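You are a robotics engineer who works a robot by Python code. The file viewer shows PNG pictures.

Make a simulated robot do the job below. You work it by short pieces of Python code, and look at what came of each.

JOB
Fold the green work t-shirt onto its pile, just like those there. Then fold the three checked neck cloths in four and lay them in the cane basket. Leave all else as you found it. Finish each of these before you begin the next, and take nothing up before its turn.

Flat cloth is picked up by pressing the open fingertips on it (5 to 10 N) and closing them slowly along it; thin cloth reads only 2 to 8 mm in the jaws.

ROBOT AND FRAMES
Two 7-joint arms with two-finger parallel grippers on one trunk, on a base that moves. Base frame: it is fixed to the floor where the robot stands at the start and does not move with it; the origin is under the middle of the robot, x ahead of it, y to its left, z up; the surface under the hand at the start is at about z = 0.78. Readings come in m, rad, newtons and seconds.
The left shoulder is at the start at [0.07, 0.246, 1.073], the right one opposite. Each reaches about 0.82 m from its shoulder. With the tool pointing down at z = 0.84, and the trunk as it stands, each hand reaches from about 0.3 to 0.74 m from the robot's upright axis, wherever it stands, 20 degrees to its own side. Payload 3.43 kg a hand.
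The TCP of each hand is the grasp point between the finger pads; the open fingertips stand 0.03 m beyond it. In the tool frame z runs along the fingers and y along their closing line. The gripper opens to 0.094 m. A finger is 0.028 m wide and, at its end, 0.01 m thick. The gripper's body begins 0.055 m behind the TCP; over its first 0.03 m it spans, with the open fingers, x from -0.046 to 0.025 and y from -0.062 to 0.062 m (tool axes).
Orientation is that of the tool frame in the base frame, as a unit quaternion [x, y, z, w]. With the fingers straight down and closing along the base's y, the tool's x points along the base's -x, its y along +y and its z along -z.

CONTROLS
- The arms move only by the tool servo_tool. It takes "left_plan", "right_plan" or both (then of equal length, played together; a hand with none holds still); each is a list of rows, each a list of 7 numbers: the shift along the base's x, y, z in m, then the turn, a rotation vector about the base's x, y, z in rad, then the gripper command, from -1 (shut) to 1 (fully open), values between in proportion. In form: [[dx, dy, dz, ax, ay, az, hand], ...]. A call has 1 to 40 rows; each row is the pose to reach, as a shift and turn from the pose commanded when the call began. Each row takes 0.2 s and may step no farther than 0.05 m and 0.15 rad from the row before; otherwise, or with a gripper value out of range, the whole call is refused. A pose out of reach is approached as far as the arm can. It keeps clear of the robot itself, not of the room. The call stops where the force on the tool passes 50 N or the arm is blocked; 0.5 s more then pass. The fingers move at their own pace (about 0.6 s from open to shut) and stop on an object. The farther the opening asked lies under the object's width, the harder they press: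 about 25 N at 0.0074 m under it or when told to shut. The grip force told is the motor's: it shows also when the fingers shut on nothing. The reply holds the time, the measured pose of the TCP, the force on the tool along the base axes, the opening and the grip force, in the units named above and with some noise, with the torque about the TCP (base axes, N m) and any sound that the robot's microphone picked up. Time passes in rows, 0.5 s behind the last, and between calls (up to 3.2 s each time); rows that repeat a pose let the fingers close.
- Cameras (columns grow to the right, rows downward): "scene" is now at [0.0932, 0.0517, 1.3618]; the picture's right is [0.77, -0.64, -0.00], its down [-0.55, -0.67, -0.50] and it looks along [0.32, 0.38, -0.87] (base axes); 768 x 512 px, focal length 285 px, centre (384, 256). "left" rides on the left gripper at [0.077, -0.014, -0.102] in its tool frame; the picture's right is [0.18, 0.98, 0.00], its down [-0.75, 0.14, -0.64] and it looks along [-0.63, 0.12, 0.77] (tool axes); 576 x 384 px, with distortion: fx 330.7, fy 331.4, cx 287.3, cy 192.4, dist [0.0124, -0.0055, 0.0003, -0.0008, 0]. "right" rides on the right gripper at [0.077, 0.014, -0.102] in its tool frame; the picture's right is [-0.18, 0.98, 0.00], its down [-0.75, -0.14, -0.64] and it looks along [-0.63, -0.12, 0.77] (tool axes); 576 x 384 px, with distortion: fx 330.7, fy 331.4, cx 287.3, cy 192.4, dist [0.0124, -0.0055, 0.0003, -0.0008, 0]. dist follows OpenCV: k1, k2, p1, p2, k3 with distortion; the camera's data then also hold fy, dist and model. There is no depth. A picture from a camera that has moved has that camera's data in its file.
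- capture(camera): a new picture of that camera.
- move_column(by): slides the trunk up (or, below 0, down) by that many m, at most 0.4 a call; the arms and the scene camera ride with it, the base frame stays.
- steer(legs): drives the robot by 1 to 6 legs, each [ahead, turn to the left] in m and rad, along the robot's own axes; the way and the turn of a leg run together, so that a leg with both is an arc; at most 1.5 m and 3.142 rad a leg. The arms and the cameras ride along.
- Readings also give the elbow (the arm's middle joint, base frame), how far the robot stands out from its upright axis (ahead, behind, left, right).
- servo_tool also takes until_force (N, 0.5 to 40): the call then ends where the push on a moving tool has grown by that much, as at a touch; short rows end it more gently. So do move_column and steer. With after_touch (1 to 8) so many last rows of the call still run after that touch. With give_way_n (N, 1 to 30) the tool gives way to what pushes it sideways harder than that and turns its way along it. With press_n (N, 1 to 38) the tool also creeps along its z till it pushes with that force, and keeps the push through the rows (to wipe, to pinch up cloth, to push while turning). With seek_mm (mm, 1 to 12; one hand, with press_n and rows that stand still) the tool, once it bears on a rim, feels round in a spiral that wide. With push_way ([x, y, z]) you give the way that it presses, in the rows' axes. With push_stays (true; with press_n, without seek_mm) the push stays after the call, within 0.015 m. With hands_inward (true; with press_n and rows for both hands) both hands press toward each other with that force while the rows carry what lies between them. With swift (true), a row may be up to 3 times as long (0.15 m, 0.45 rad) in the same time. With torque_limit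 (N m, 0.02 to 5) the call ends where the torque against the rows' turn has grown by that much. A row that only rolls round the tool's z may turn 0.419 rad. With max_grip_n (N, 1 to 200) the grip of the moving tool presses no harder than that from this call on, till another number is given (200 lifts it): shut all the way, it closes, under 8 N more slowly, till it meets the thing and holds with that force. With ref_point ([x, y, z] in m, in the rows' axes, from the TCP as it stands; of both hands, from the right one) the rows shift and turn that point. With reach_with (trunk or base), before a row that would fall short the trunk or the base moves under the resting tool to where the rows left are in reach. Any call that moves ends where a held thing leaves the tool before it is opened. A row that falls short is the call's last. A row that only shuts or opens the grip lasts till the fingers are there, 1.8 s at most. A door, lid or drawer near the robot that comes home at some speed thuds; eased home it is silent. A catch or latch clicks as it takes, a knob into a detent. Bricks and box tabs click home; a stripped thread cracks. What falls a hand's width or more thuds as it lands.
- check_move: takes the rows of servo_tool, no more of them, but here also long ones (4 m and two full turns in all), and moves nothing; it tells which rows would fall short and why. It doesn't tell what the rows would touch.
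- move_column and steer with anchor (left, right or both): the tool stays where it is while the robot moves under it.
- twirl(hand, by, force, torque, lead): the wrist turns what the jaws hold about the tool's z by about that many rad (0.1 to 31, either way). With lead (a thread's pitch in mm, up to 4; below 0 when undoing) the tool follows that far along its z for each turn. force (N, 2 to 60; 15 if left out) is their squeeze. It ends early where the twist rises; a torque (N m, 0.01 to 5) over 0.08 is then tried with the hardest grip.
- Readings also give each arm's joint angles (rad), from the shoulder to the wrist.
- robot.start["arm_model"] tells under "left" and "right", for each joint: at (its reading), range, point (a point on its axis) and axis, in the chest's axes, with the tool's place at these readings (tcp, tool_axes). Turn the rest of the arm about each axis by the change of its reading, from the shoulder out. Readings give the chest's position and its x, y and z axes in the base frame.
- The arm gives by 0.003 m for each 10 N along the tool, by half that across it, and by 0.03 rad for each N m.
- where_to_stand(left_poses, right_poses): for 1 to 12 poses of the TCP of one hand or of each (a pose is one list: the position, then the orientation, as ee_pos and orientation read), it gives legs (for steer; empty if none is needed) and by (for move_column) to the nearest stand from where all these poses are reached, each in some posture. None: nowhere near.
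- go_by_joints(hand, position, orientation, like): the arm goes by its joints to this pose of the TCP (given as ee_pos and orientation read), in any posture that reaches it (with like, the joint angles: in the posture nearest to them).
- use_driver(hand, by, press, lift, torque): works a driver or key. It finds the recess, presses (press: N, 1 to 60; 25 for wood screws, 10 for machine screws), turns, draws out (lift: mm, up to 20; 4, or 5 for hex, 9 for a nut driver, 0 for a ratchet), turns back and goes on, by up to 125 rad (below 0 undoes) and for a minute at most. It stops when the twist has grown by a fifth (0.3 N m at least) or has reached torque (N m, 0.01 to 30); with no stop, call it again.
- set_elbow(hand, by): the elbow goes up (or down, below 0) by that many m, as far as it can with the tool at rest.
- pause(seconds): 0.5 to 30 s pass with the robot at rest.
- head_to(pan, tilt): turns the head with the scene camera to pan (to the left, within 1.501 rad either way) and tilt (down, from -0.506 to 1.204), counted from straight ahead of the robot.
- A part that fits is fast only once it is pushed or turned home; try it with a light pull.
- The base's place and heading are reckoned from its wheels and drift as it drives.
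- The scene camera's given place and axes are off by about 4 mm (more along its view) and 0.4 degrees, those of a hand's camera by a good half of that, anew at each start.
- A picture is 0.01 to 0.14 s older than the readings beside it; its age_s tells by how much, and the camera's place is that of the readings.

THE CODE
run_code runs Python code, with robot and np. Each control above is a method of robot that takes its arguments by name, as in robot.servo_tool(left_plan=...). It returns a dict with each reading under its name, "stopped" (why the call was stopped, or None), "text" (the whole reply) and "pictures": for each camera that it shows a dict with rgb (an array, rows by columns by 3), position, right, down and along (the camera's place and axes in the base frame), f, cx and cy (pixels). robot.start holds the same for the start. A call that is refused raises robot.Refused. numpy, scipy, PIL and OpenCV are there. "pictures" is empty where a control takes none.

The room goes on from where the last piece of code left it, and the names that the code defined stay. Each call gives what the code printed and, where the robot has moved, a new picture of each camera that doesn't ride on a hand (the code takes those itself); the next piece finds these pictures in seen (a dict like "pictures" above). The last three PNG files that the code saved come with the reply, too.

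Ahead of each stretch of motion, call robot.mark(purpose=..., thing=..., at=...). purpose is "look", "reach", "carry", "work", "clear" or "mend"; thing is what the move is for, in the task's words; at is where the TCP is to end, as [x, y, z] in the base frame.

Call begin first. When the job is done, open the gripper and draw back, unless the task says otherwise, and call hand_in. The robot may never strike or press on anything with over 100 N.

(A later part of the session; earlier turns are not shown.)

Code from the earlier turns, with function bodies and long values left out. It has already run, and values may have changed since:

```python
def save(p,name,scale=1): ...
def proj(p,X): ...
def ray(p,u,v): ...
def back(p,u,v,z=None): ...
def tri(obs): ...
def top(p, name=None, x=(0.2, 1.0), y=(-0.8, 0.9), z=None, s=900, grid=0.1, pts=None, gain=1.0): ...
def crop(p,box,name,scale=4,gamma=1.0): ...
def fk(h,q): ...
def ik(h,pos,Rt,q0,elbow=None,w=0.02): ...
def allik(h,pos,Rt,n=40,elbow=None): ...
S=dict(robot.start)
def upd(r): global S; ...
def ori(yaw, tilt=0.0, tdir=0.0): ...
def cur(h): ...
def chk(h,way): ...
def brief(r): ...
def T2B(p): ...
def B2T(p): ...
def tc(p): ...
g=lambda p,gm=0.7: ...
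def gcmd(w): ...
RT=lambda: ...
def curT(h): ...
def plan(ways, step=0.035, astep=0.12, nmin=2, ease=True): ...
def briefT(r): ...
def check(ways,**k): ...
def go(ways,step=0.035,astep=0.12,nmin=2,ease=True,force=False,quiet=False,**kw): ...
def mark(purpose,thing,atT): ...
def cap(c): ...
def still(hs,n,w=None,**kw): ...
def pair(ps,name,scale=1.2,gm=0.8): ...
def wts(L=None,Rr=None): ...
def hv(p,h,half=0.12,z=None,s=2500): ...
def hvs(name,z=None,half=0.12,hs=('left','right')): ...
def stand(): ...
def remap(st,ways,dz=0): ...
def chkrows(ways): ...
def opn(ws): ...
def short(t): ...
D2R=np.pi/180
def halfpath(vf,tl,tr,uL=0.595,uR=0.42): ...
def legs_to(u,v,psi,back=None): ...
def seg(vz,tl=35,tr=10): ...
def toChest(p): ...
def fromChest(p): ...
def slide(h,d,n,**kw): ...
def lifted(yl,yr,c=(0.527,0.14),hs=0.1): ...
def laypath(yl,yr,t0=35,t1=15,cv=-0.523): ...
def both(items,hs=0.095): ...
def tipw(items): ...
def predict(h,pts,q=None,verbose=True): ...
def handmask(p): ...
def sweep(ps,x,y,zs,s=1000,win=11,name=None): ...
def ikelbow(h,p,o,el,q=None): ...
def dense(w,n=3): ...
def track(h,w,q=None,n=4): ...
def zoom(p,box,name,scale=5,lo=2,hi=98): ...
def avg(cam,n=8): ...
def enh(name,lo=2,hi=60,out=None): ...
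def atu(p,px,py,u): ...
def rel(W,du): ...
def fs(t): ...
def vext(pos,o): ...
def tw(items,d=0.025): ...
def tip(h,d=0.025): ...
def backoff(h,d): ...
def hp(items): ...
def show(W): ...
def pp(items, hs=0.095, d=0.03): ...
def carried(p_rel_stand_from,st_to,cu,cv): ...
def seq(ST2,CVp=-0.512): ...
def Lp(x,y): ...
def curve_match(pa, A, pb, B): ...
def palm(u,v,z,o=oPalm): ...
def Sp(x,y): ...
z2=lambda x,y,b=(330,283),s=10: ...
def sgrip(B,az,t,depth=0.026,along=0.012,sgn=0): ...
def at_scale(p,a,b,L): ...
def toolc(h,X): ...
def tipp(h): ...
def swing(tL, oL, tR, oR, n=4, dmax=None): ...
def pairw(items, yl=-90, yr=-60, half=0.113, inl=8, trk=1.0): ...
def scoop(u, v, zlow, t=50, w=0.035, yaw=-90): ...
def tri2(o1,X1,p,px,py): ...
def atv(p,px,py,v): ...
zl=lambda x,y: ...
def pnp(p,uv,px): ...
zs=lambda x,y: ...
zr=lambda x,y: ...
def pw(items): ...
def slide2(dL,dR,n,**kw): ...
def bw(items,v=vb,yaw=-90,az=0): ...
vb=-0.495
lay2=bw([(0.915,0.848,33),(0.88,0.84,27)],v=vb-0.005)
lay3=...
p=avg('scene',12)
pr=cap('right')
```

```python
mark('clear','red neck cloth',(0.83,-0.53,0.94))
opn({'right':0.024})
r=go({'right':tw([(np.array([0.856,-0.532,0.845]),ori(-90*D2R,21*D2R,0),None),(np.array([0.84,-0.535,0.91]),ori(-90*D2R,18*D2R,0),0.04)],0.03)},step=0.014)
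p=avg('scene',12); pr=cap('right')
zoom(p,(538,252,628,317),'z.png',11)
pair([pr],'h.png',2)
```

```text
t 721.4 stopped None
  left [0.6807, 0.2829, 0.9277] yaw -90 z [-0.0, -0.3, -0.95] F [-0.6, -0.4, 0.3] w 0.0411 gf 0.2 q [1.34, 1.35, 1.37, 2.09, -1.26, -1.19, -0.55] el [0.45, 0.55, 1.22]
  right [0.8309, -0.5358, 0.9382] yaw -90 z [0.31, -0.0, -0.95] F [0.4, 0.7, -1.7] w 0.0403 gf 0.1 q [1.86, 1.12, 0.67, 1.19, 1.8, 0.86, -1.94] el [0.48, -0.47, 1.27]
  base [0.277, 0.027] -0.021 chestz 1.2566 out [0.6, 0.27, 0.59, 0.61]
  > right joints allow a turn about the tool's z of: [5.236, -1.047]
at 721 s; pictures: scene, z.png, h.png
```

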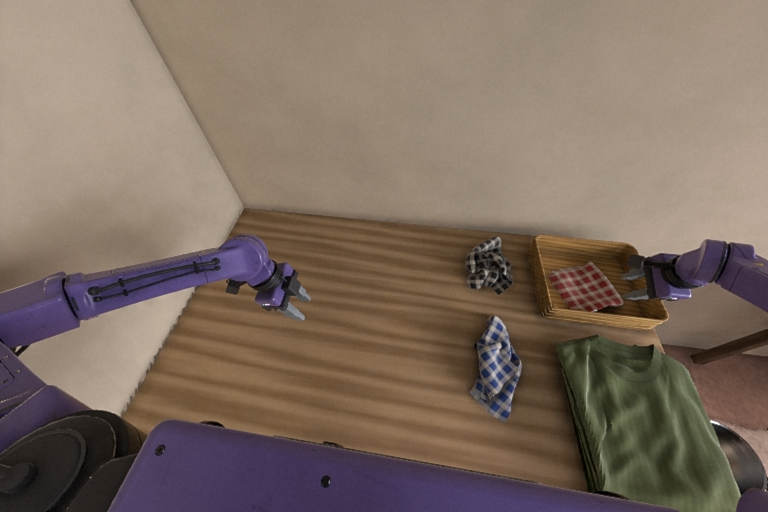

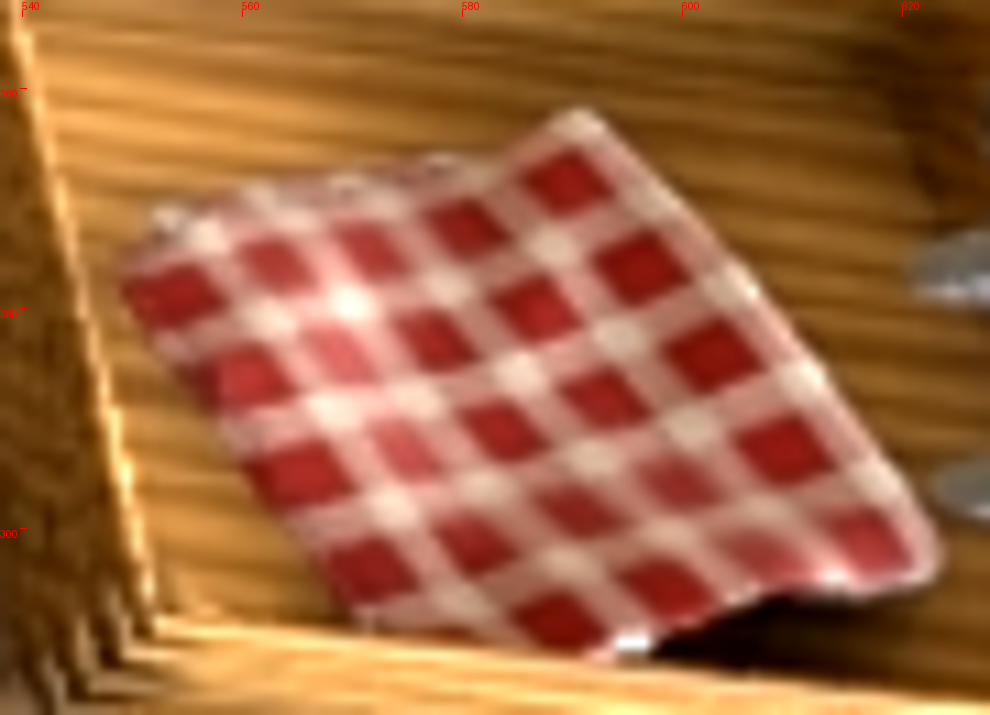

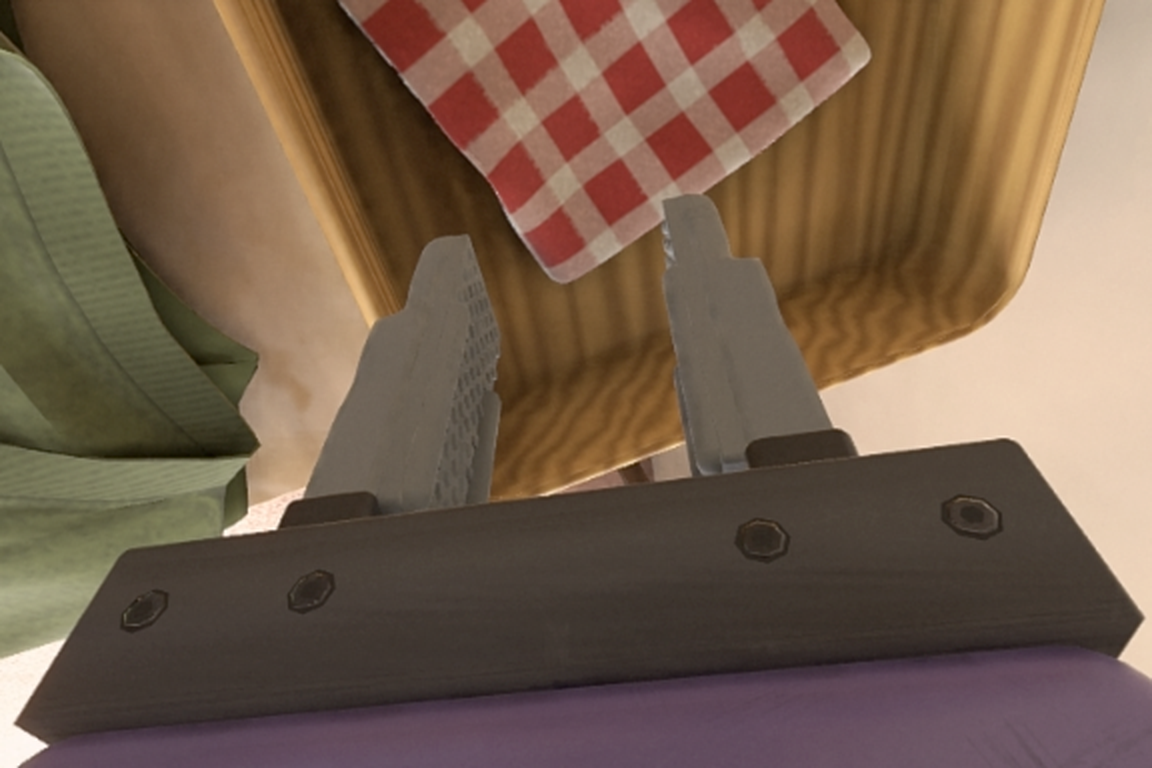

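```python
p=avg('scene',20)
zoom(p,(455,305,540,425),'z.png',9)
top(p,'t.png',x=(0.47,0.83),y=(-0.36,-0.08),z=0.795,s=2800,grid=0.05)
zoom(p,(455,228,525,302),'z2.png',13)
```

```text
at 721 s; pictures: z.png, t.png, z2.png
```

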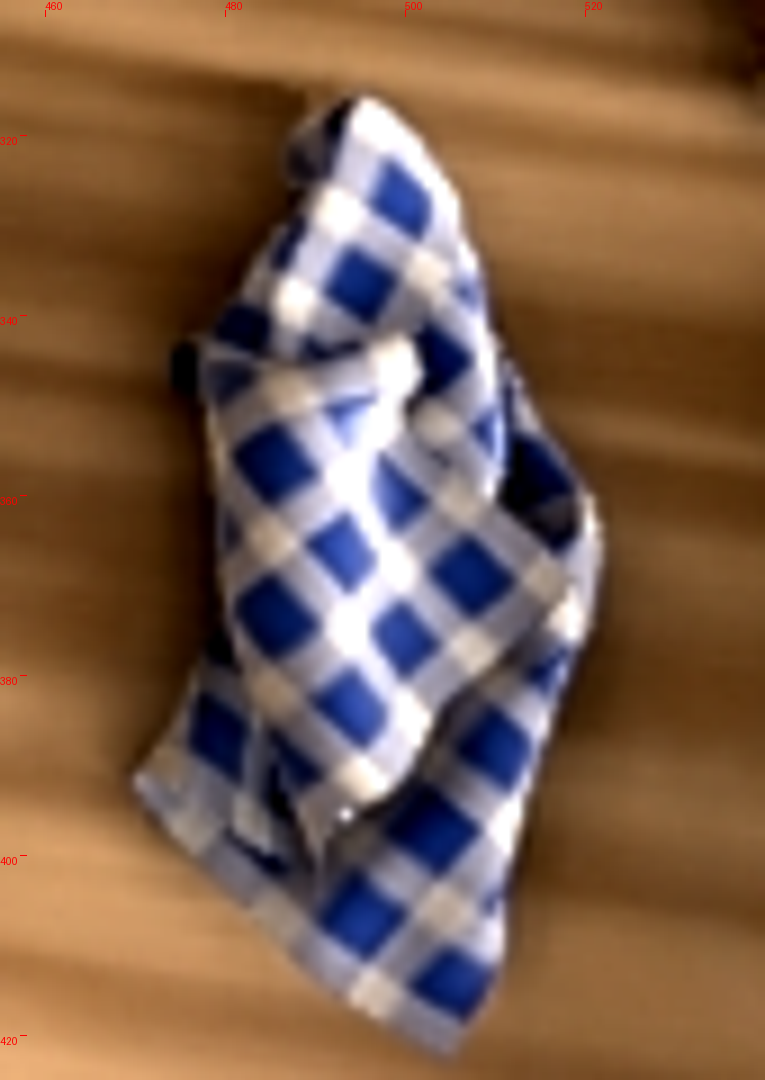

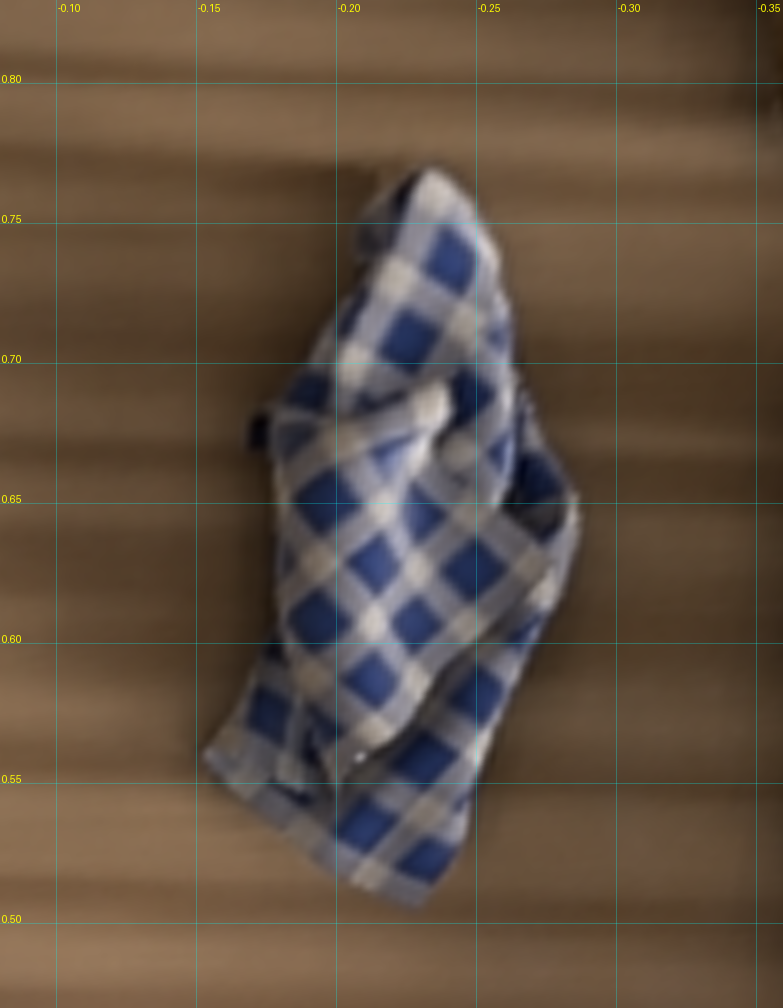

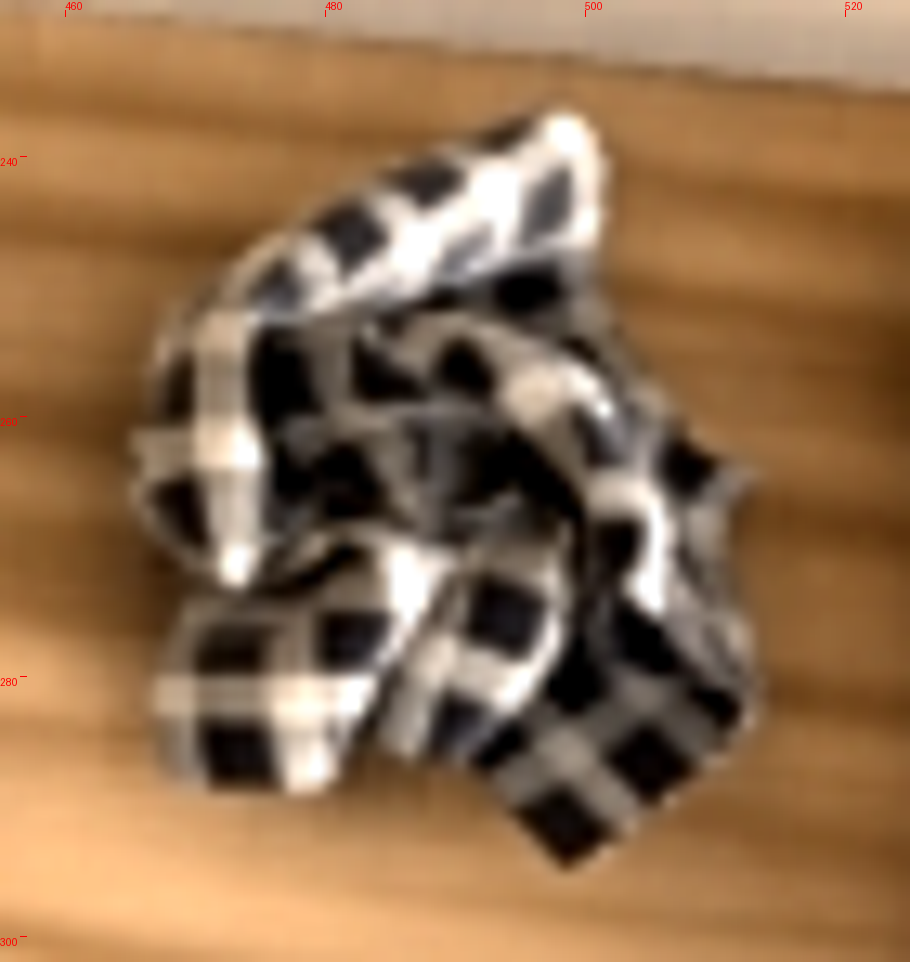

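```python
mark('reach','blue neck cloth',(0.535,-0.225,0.82))
o=ori(-80*D2R)
W=[(np.array([0.70,-0.40,0.97]),ori(-86*D2R,8*D2R,0),0.05),(np.array([0.545,-0.235,0.925]),o,0.056)]
print(check({'right':W+[(np.array([0.535,-0.225,0.815]),o,None)]}))
r=go({'right':W},step=0.04)
pr=cap('right')
pair([pr],'h.png',2)
top(pr,'t.png',x=(0.45,0.70),y=(-0.36,-0.11),z=0.785,s=3600,grid=0.025)
```

```text
18 rows: right hand would fall short: row 12, 13, 14 (row 12: joint 4 at its end (1 is at the shoulder); short by 0.005 m and 0.0 rad; another posture of the arm reaches the last pose; with reach_with the robot looks for a place from which the rows are in reach)
Traceback (most recent call last):
  File "code261", line 5, in <module>
    r=go({'right':W},step=0.04)
  File "code11", line 65, in go
    if 'every row is in reach' not in t: raise RuntimeError(t)
                                         ^^^^^^^^^^^^^^^^^^^^^
RuntimeError: 13 rows: right hand would fall short: row 12, 13 (row 12: joint 4 at its end (1 is at the shoulder); short by 0.009 m and 0.0 rad; the last pose is in reach with the trunk moved by -0.3 m; with reach_with the robot looks for a place from which the rows are in reach)
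at 721 s; pictures: scene
```

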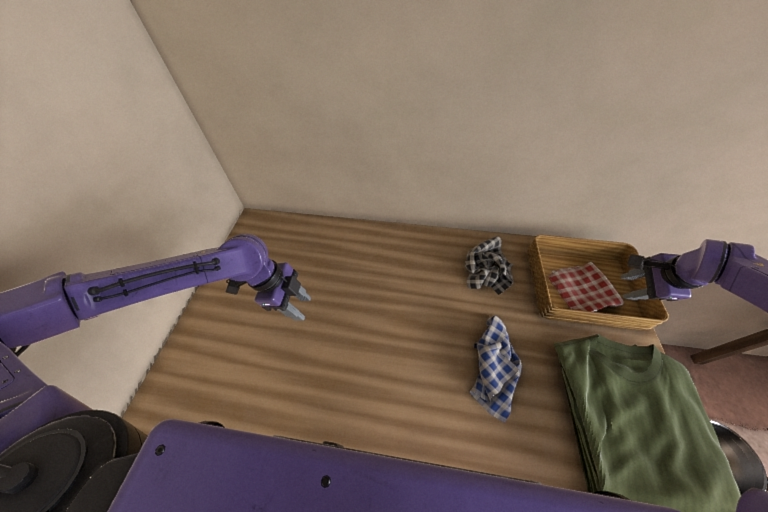

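```python
o1=ori(-80*D2R,6*D2R,180*D2R)
W=[(np.array([0.70,-0.39,0.96]),ori(-86*D2R,6*D2R,0),0.05),(np.array([0.55,-0.235,0.895]),o1,0.056)]
print(check({'right':W+[(np.array([0.535,-0.225,0.815]),o,None)]}))
r=go({'right':W},step=0.04)
pr=cap('right')
pair([pr],'h.png',2)
top(pr,'t.png',x=(0.45,0.70),y=(-0.36,-0.11),z=0.785,s=3600,grid=0.025)
```

```text
17 rows: every row is in reach
t 724.5 stopped None
  left [0.6807, 0.283, 0.9277] yaw -90 z [-0.0, -0.3, -0.95] F [-0.4, -0.5, 0.3] w 0.0411 gf 0.0 q [1.34, 1.35, 1.37, 2.09, -1.26, -1.19, -0.55] el [0.45, 0.55, 1.22]
  right [0.5502, -0.2349, 0.8951] yaw -80 z [-0.1, -0.0, -1.0] F [0.3, -0.5, 0.2] w 0.0559 gf 0.0 q [2.02, 1.13, 0.42, 2.4, 0.91, 1.15, -0.84] el [0.47, -0.48, 1.28]
  base [0.277, 0.027] -0.021 chestz 1.2566 out [0.46, 0.27, 0.59, 0.58]
  > right joints allow a turn about the tool's z of: [4.014, -6.283]
at 724 s; pictures: scene, h.png, t.png
```

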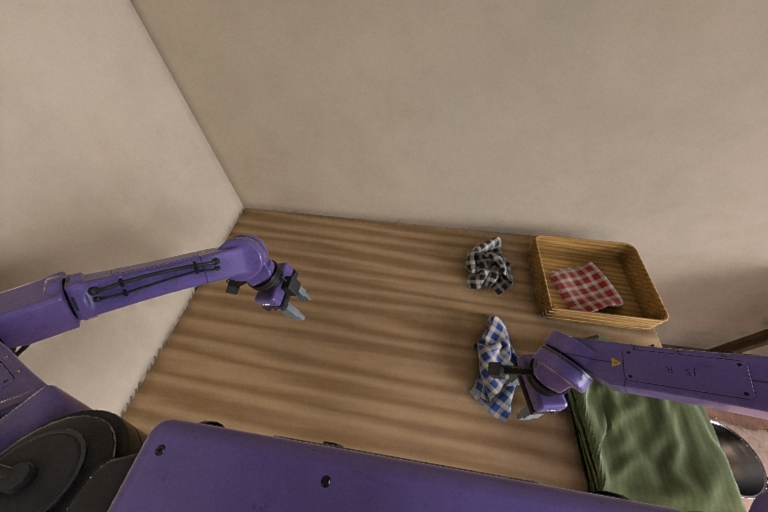

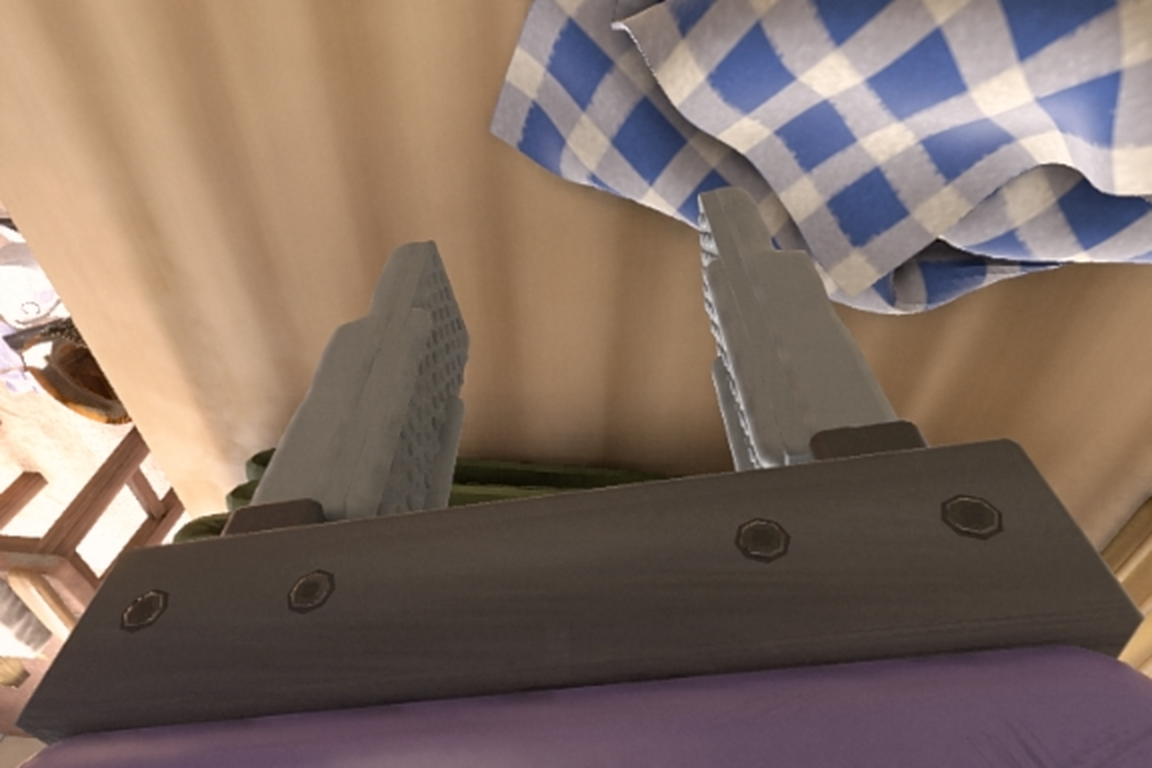

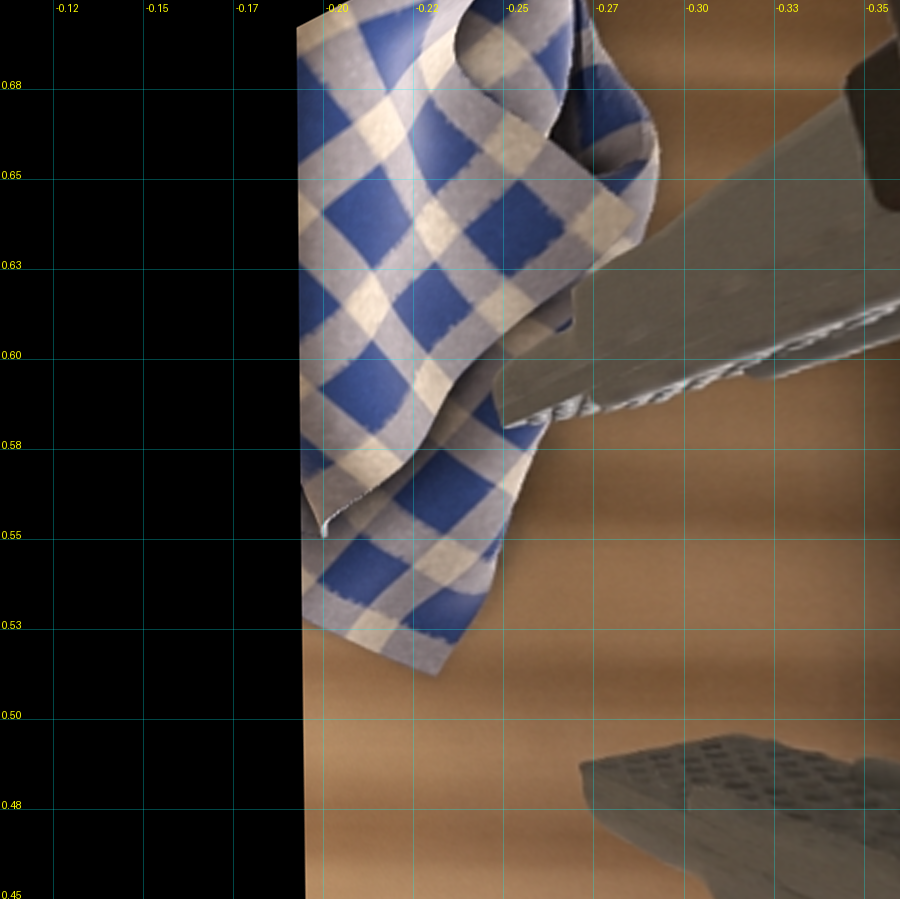

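```python
def zp(x,y,x0=455,y0=305,s=9): return (x0+x/s-0.5,y0+y/s-0.5)
pairs={'pale corner':(zp(575,592),(865/2,290/2)),
'cream at corner':(zp(545,580),(852/2,268/2)),
'blue1':(zp(472,575),(868/2,208/2)),
'cream hem1':(zp(472,655),(797/2,200/2)),
'cream hem2':(zp(412,722),(742/2,132/2)),
'cream hem3':(zp(360,785),(677/2,80/2)),
'cream mid':(zp(400,570),(888/2,140/2)),
'cream ridge':(zp(348,632),(828/2,75/2)),
'cream ridge2':(zp(345,478),(998/2,88/2)),
'tip':(zp(320,870),(615/2,26/2)),
'near end':(zp(452,1057),(491/2,133/2))}
for k,(a,b) in pairs.items():
    print(k,tri([(p,a[0],a[1]),(pr,b[0],b[1])]))
```

```text
pale corner (array([ 0.624, -0.262,  0.823]), [0.005578969457336388, 0.0055789694573365935])
cream at corner (array([ 0.628, -0.263,  0.806]), [0.0018773978515747418, 0.0018773978515745661])
blue1 (array([ 0.622, -0.237,  0.821]), [0.002157305737171226, 0.0021573057371714827])
cream hem1 (array([ 0.615, -0.256,  0.772]), [0.0020757547212549086, 0.0020757547212550084])
cream hem2 (array([ 0.597, -0.241,  0.753]), [0.0009663563036840639, 0.0009663563036842176])
cream hem3 (array([ 0.57 , -0.214,  0.786]), [0.00041126996490246546, 0.0004112699649023704])
cream mid (array([ 0.589, -0.184,  0.919]), [0.0006160932026459443, 0.000616093202645923])
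cream ridge (array([ 0.605, -0.206,  0.812]), [0.002303374318574398, 0.0023033743185741995])
cream ridge2 (array([ 0.633, -0.198,  0.846]), [0.0001292118402091035, 0.00012921184020915])
tip (array([ 0.55 , -0.204,  0.775]), [0.0018452794453841343, 0.0018452794453840864])
near end (array([ 0.51 , -0.236,  0.773]), [0.0005230850694375693, 0.0005230850694375948])
at 724 s; pictures: none, as the robot has not moved
```

```python
prA=pr
mark('reach','blue neck cloth',(0.68,-0.228,0.835))
o=ori(-90*D2R)
r=go({'right':[(np.array([0.675,-0.215,0.90]),o,0.05)]},step=0.035)
pr=cap('right')
pair([prA],'h0.png',2)
pair([pr],'h.png',2)
top(pr,'t.png',x=(0.56,0.81),y=(-0.36,-0.11),z=0.81,s=3600,grid=0.025)
```

```text
t 726.3 stopped None
  left [0.6806, 0.283, 0.9278] yaw -90 z [-0.0, -0.3, -0.95] F [-0.6, -0.4, 0.5] w 0.0411 gf 0.1 q [1.34, 1.35, 1.37, 2.09, -1.26, -1.19, -0.55] el [0.45, 0.55, 1.22]
  right [0.6748, -0.2149, 0.9001] yaw -90 z [-0.0, 0.0, -1.0] F [-0.4, 0.1, 0.0] w 0.0496 gf 0.1 q [1.89, 0.9, 0.69, 2.06, 1.15, 1.08, -0.76] el [0.53, -0.44, 1.29]
  base [0.277, 0.027] -0.021 chestz 1.2566 out [0.46, 0.27, 0.59, 0.54]
  > right joints allow a turn about the tool's z of: [4.014, -2.269]
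at 726 s; pictures: scene, h0.png, h.png, t.png
```

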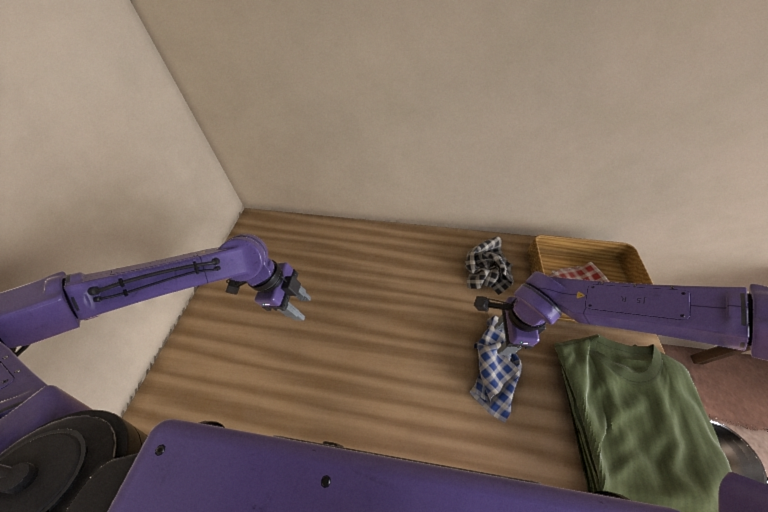

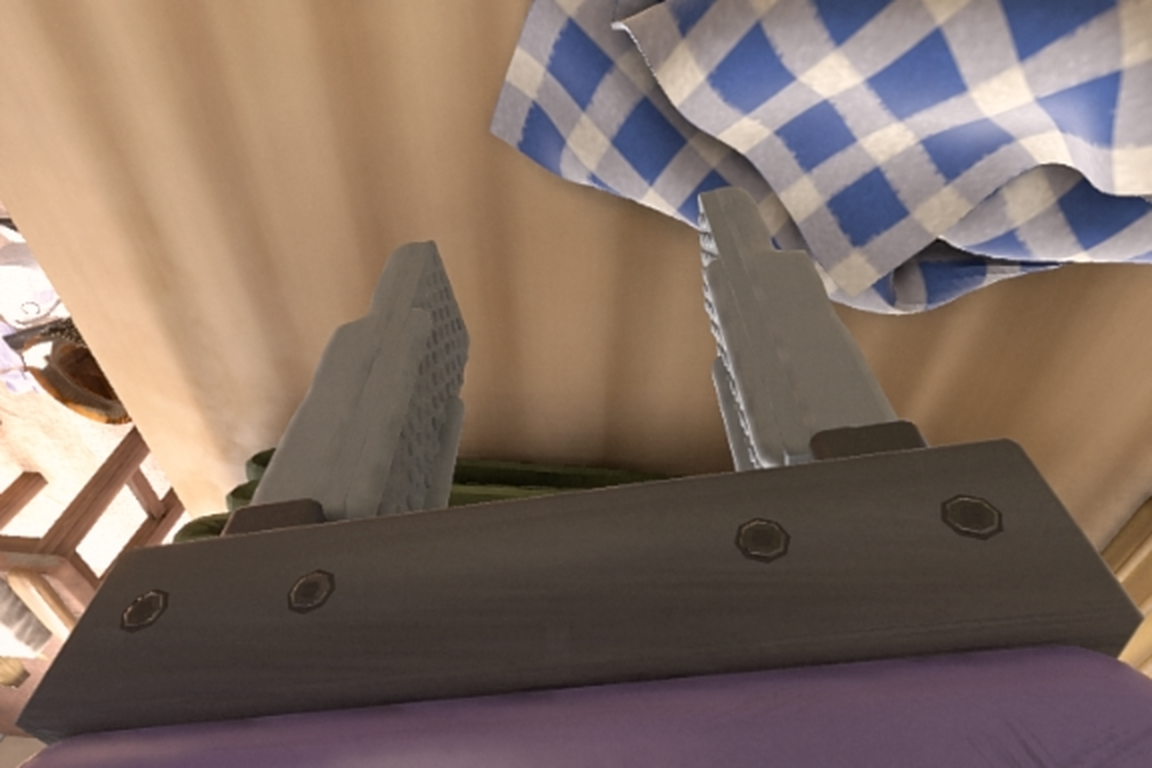

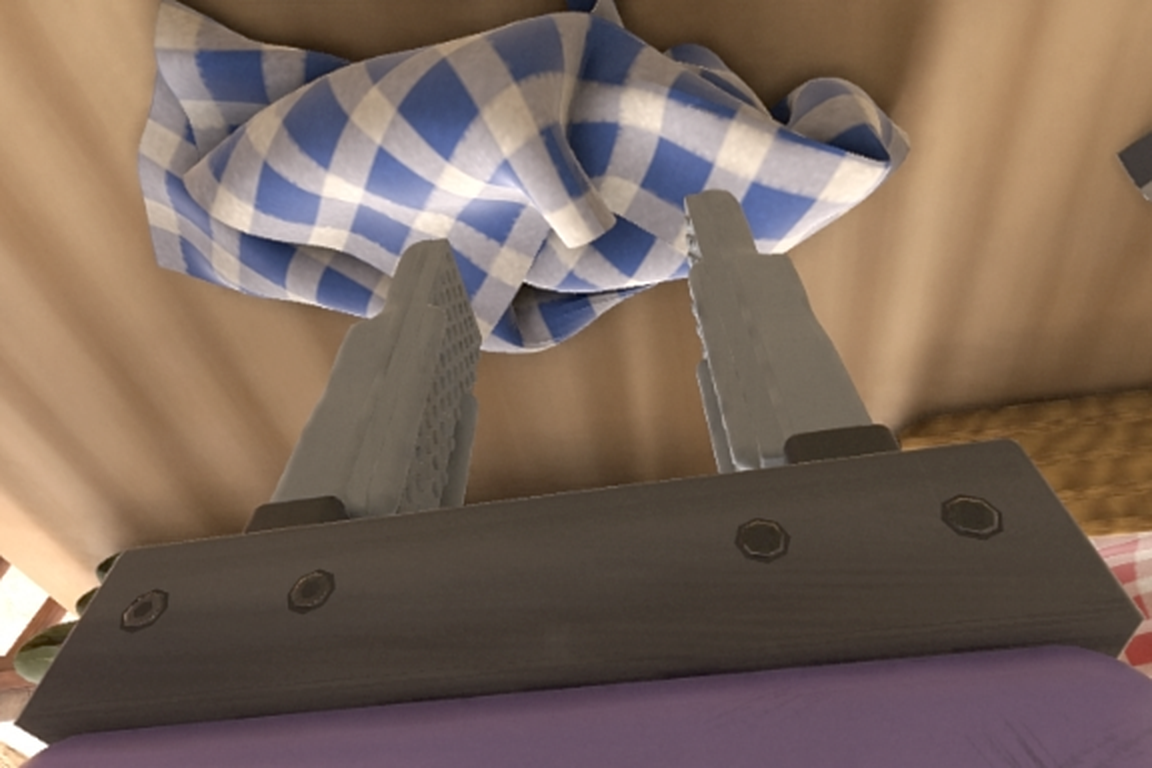

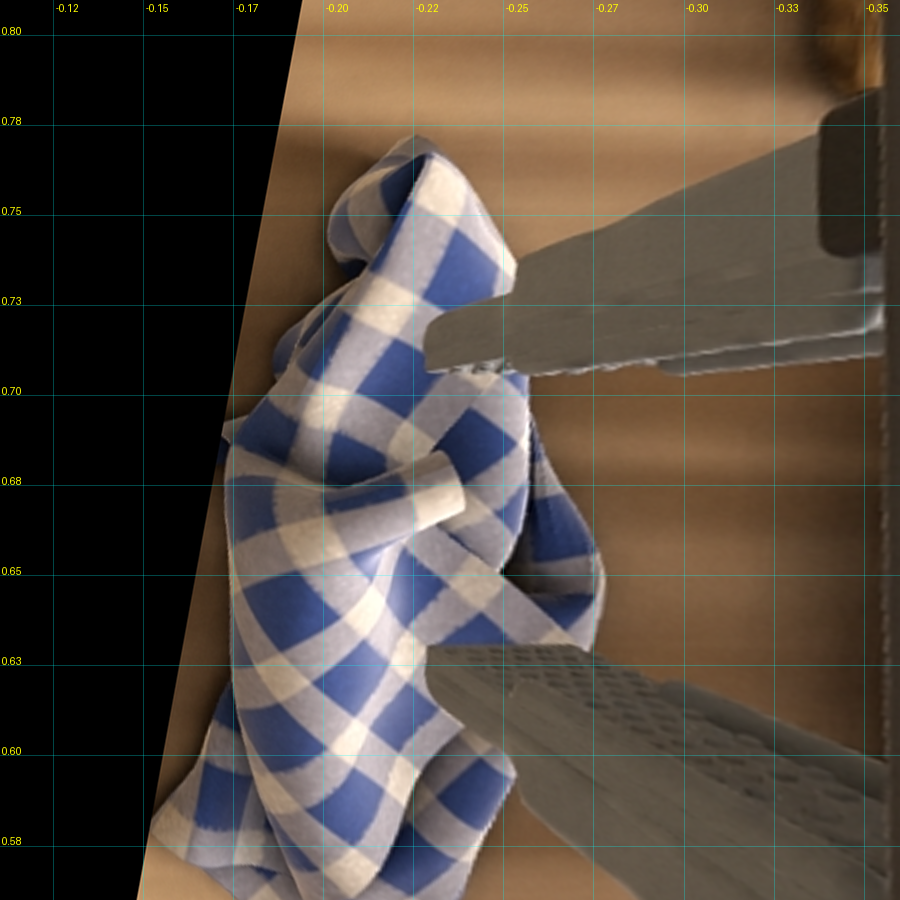

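```python
for k,(a,b) in {'ridge2':((998,88),(458,178)),'loop':((1075,160),(585,222)),'ridge':((828,75),(395,128)),'hem3':((677,80),(232,210)),'mid':((888,140),(420,222)),'hem2 cream':((940,212),(508,262))}.items():
    print(k,tri([(prA,a[0]/2,a[1]/2),(pr,b[0]/2,b[1]/2)]))
print(tri([(p,*zp(398,365)),(pr,585/2,222/2)]))
```

```text
ridge2 (array([ 0.644, -0.204,  0.825]), [0.00038199714240539636, 0.00038199714240537083])
loop (array([ 0.675, -0.226,  0.814]), [0.002281855153234671, 0.0022818551532346773])
ridge (array([ 0.615, -0.208,  0.777]), [0.005961535140875909, 0.005961535140875894])
hem3 (array([ 0.569, -0.207,  0.813]), [0.0001331081512457809, 0.00013310815124577692])
mid (array([ 0.626, -0.22 ,  0.815]), [0.00016310333253022417, 0.00016310333253019706])
hem2 cream (array([ 0.648, -0.241,  0.81 ]), [0.0005362946803745225, 0.0005362946803745771])
(array([ 0.676, -0.225,  0.822]), [0.0006289456492340072, 0.0006289456492339751])
at 726 s; pictures: none, as the robot has not moved
```

```python
r=go({'right':[(np.array([0.669,-0.214,0.832]),o,0.04)]},step=0.018,quiet=True)
r=still(['right'],5,w=0.0,max_grip_n=12)
print(S['right_grip_width'])
pr=cap('right'); pair([pr],'h0.png',2)
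mark('carry','blue neck cloth',(0.71,0.0,1.21))
r=go({'right':[(np.array([0.672,-0.205,0.93]),o,None)]},step=0.025)
pr=cap('right'); pair([pr],'h.png',2)
```

```text
t 730.8 stopped None
  left [0.6807, 0.283, 0.9277] yaw -90 z [-0.0, -0.3, -0.95] F [-0.6, -0.4, 0.4] w 0.0411 gf 0.0 q [1.34, 1.35, 1.37, 2.09, -1.26, -1.19, -0.55] el [0.45, 0.55, 1.22]
  right [0.6693, -0.2148, 0.8315] yaw -90 z [0.0, 0.0, -1.0] F [-0.2, -0.2, -0.3] w 0.0063 gf 17.8 q [1.69, 0.81, 0.68, 1.94, 1.07, 0.93, -0.64] el [0.55, -0.42, 1.25]
  base [0.277, 0.027] -0.021 chestz 1.2566 out [0.46, 0.27, 0.59, 0.52]
  > right joints allow a turn about the tool's z of: [4.014, -2.443]
0.0063
t 732.5 stopped None
  left [0.6807, 0.2831, 0.9277] yaw -90 z [-0.0, -0.3, -0.95] F [-0.5, -0.6, 0.0] w 0.0411 gf 0.1 q [1.34, 1.35, 1.37, 2.09, -1.26, -1.2, -0.55] el [0.45, 0.55, 1.22]
  right [0.6716, -0.2045, 0.9304] yaw -90 z [-0.0, -0.0, -1.0] F [-0.1, 0.5, -0.8] w 0.0063 gf 17.9 q [1.96, 0.91, 0.71, 2.13, 1.17, 1.16, -0.76] el [0.53, -0.44, 1.3]
  base [0.277, 0.027] -0.021 chestz 1.2554 out [0.46, 0.27, 0.59, 0.54]
  > right joints allow a turn about the tool's z of: [4.014, -2.269]
at 733 s; pictures: scene, h0.png, h.png
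```

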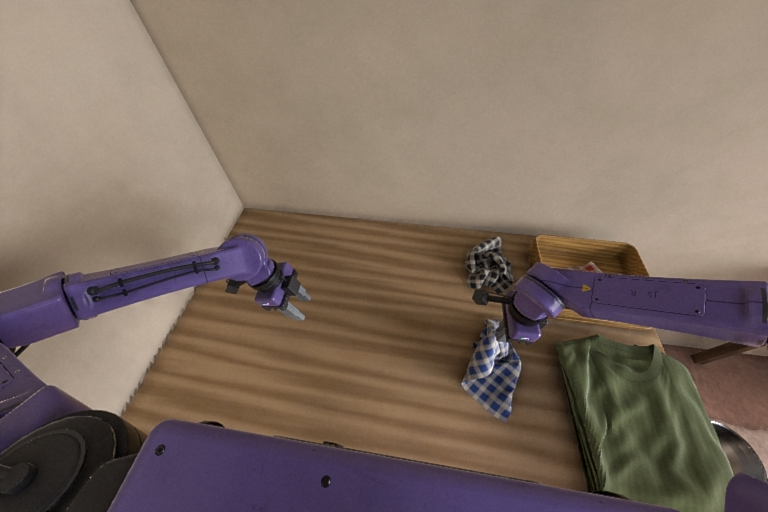

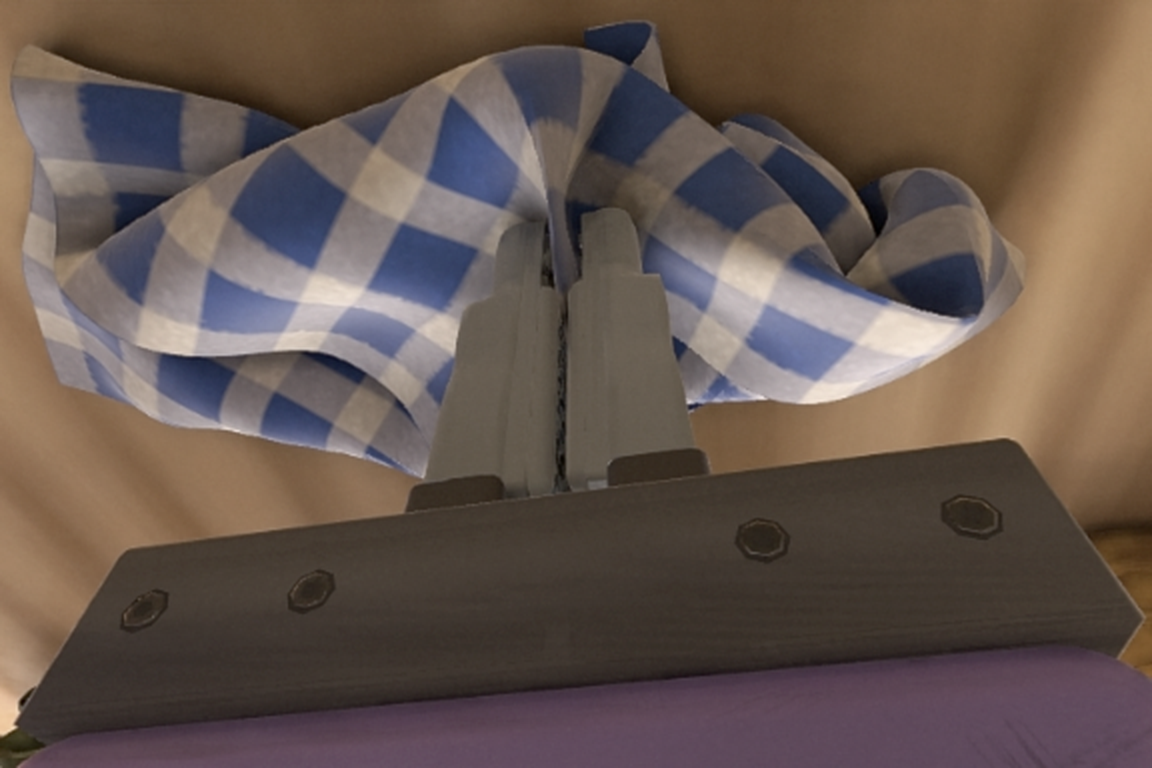

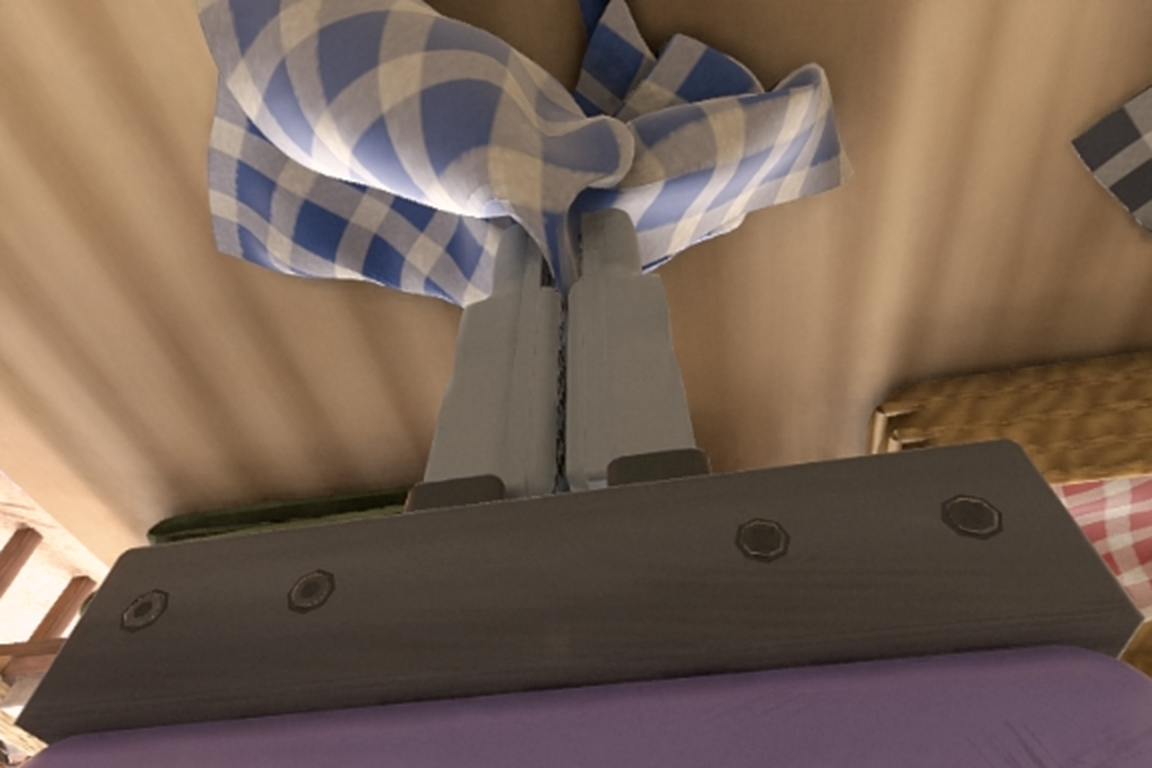

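```python
W=[(np.array([0.69,-0.15,1.07]),ori(-110*D2R),None),(np.array([0.71,-0.04,1.17]),ori(-150*D2R),None),(np.array([0.72,0.03,1.19]),ori(-175*D2R),None)]
print(check({'right':W}))
r=go({'right':W},step=0.03)
robot.pause(seconds=1.0)
p=avg('scene',8); pr=cap('right')
c=proj(p,np.array([0.72,0.03,1.0])); print(c)
crop(p,(int(c[0])-70,int(c[1])-90,int(c[0])+70,int(c[1])+70),'s.png',7,0.85)
pair([pr],'h.png',2)
```

```text
16 rows: every row is in reach
t 739.8 stopped None
  left [0.6807, 0.283, 0.9277] yaw -90 z [-0.0, -0.3, -0.95] F [-0.7, -0.5, 0.1] w 0.0411 gf 0.0 q [1.34, 1.35, 1.37, 2.09, -1.26, -1.2, -0.55] el [0.45, 0.55, 1.22]
  right [0.7205, 0.0307, 1.1899] yaw -175 z [-0.0, -0.01, -1.0] F [-0.2, -0.5, -0.2] w 0.0063 gf 13.2 q [2.21, 0.25, 1.22, 1.63, 1.68, 1.69, 0.59] el [0.58, -0.27, 1.41]
  base [0.277, 0.027] -0.021 chestz 1.2554 out [0.55, 0.27, 0.59, 0.36]
  > right joints allow a turn about the tool's z of: [2.443, -3.491]
(array(405.661), array(283.524))
at 741 s; pictures: scene, s.png, h.png
```

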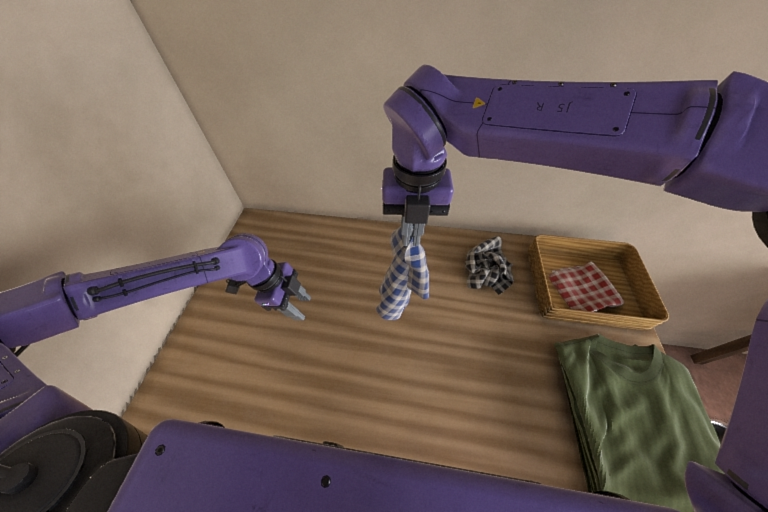

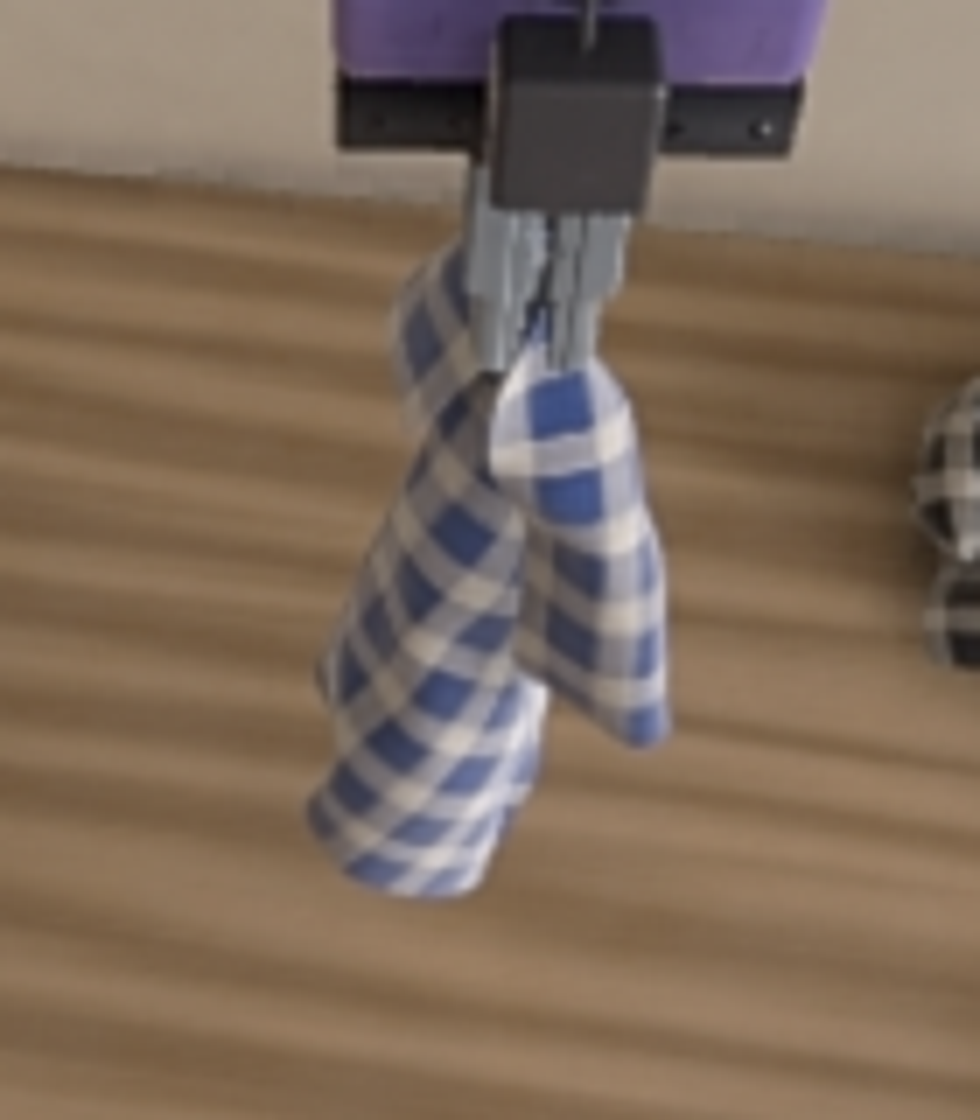

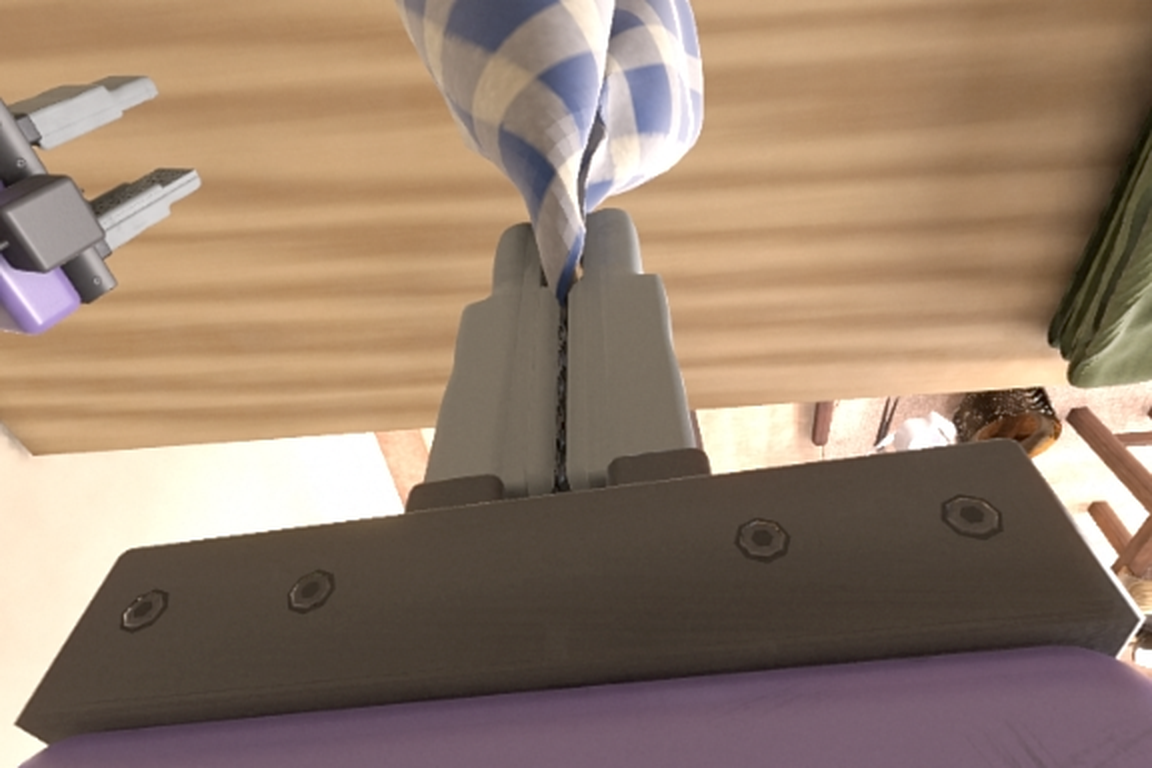

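```python
p=avg('scene',24)
zoom(p,(365,215,445,330),'z.png',10)
pl=cap('left'); pair([pl],'h.png',2)
for u in (0.68,0.72,0.76):
    print(u,[np.round(atu(p,x,y,u),3) for x,y in [(427,299),(392,321),(379,310),(380,290),(392,240)]])
```

```text
0.68 [array([ 0.68 , -0.017,  1.016]), array([0.68 , 0.053, 0.879]), array([0.68 , 0.085, 0.934]), array([0.68 , 0.081, 1.031]), array([0.68 , 0.06 , 1.197])]
0.72 [array([ 0.72 , -0.024,  0.94 ]), array([0.72 , 0.055, 0.784]), array([0.72 , 0.092, 0.847]), array([0.72 , 0.088, 0.957]), array([0.72 , 0.064, 1.147])]
0.76 [array([ 0.76 , -0.032,  0.864]), array([0.76 , 0.058, 0.689]), array([0.76 , 0.099, 0.759]), array([0.76 , 0.094, 0.884]), array([0.76 , 0.067, 1.098])]
at 742 s; pictures: z.png, h.png
```

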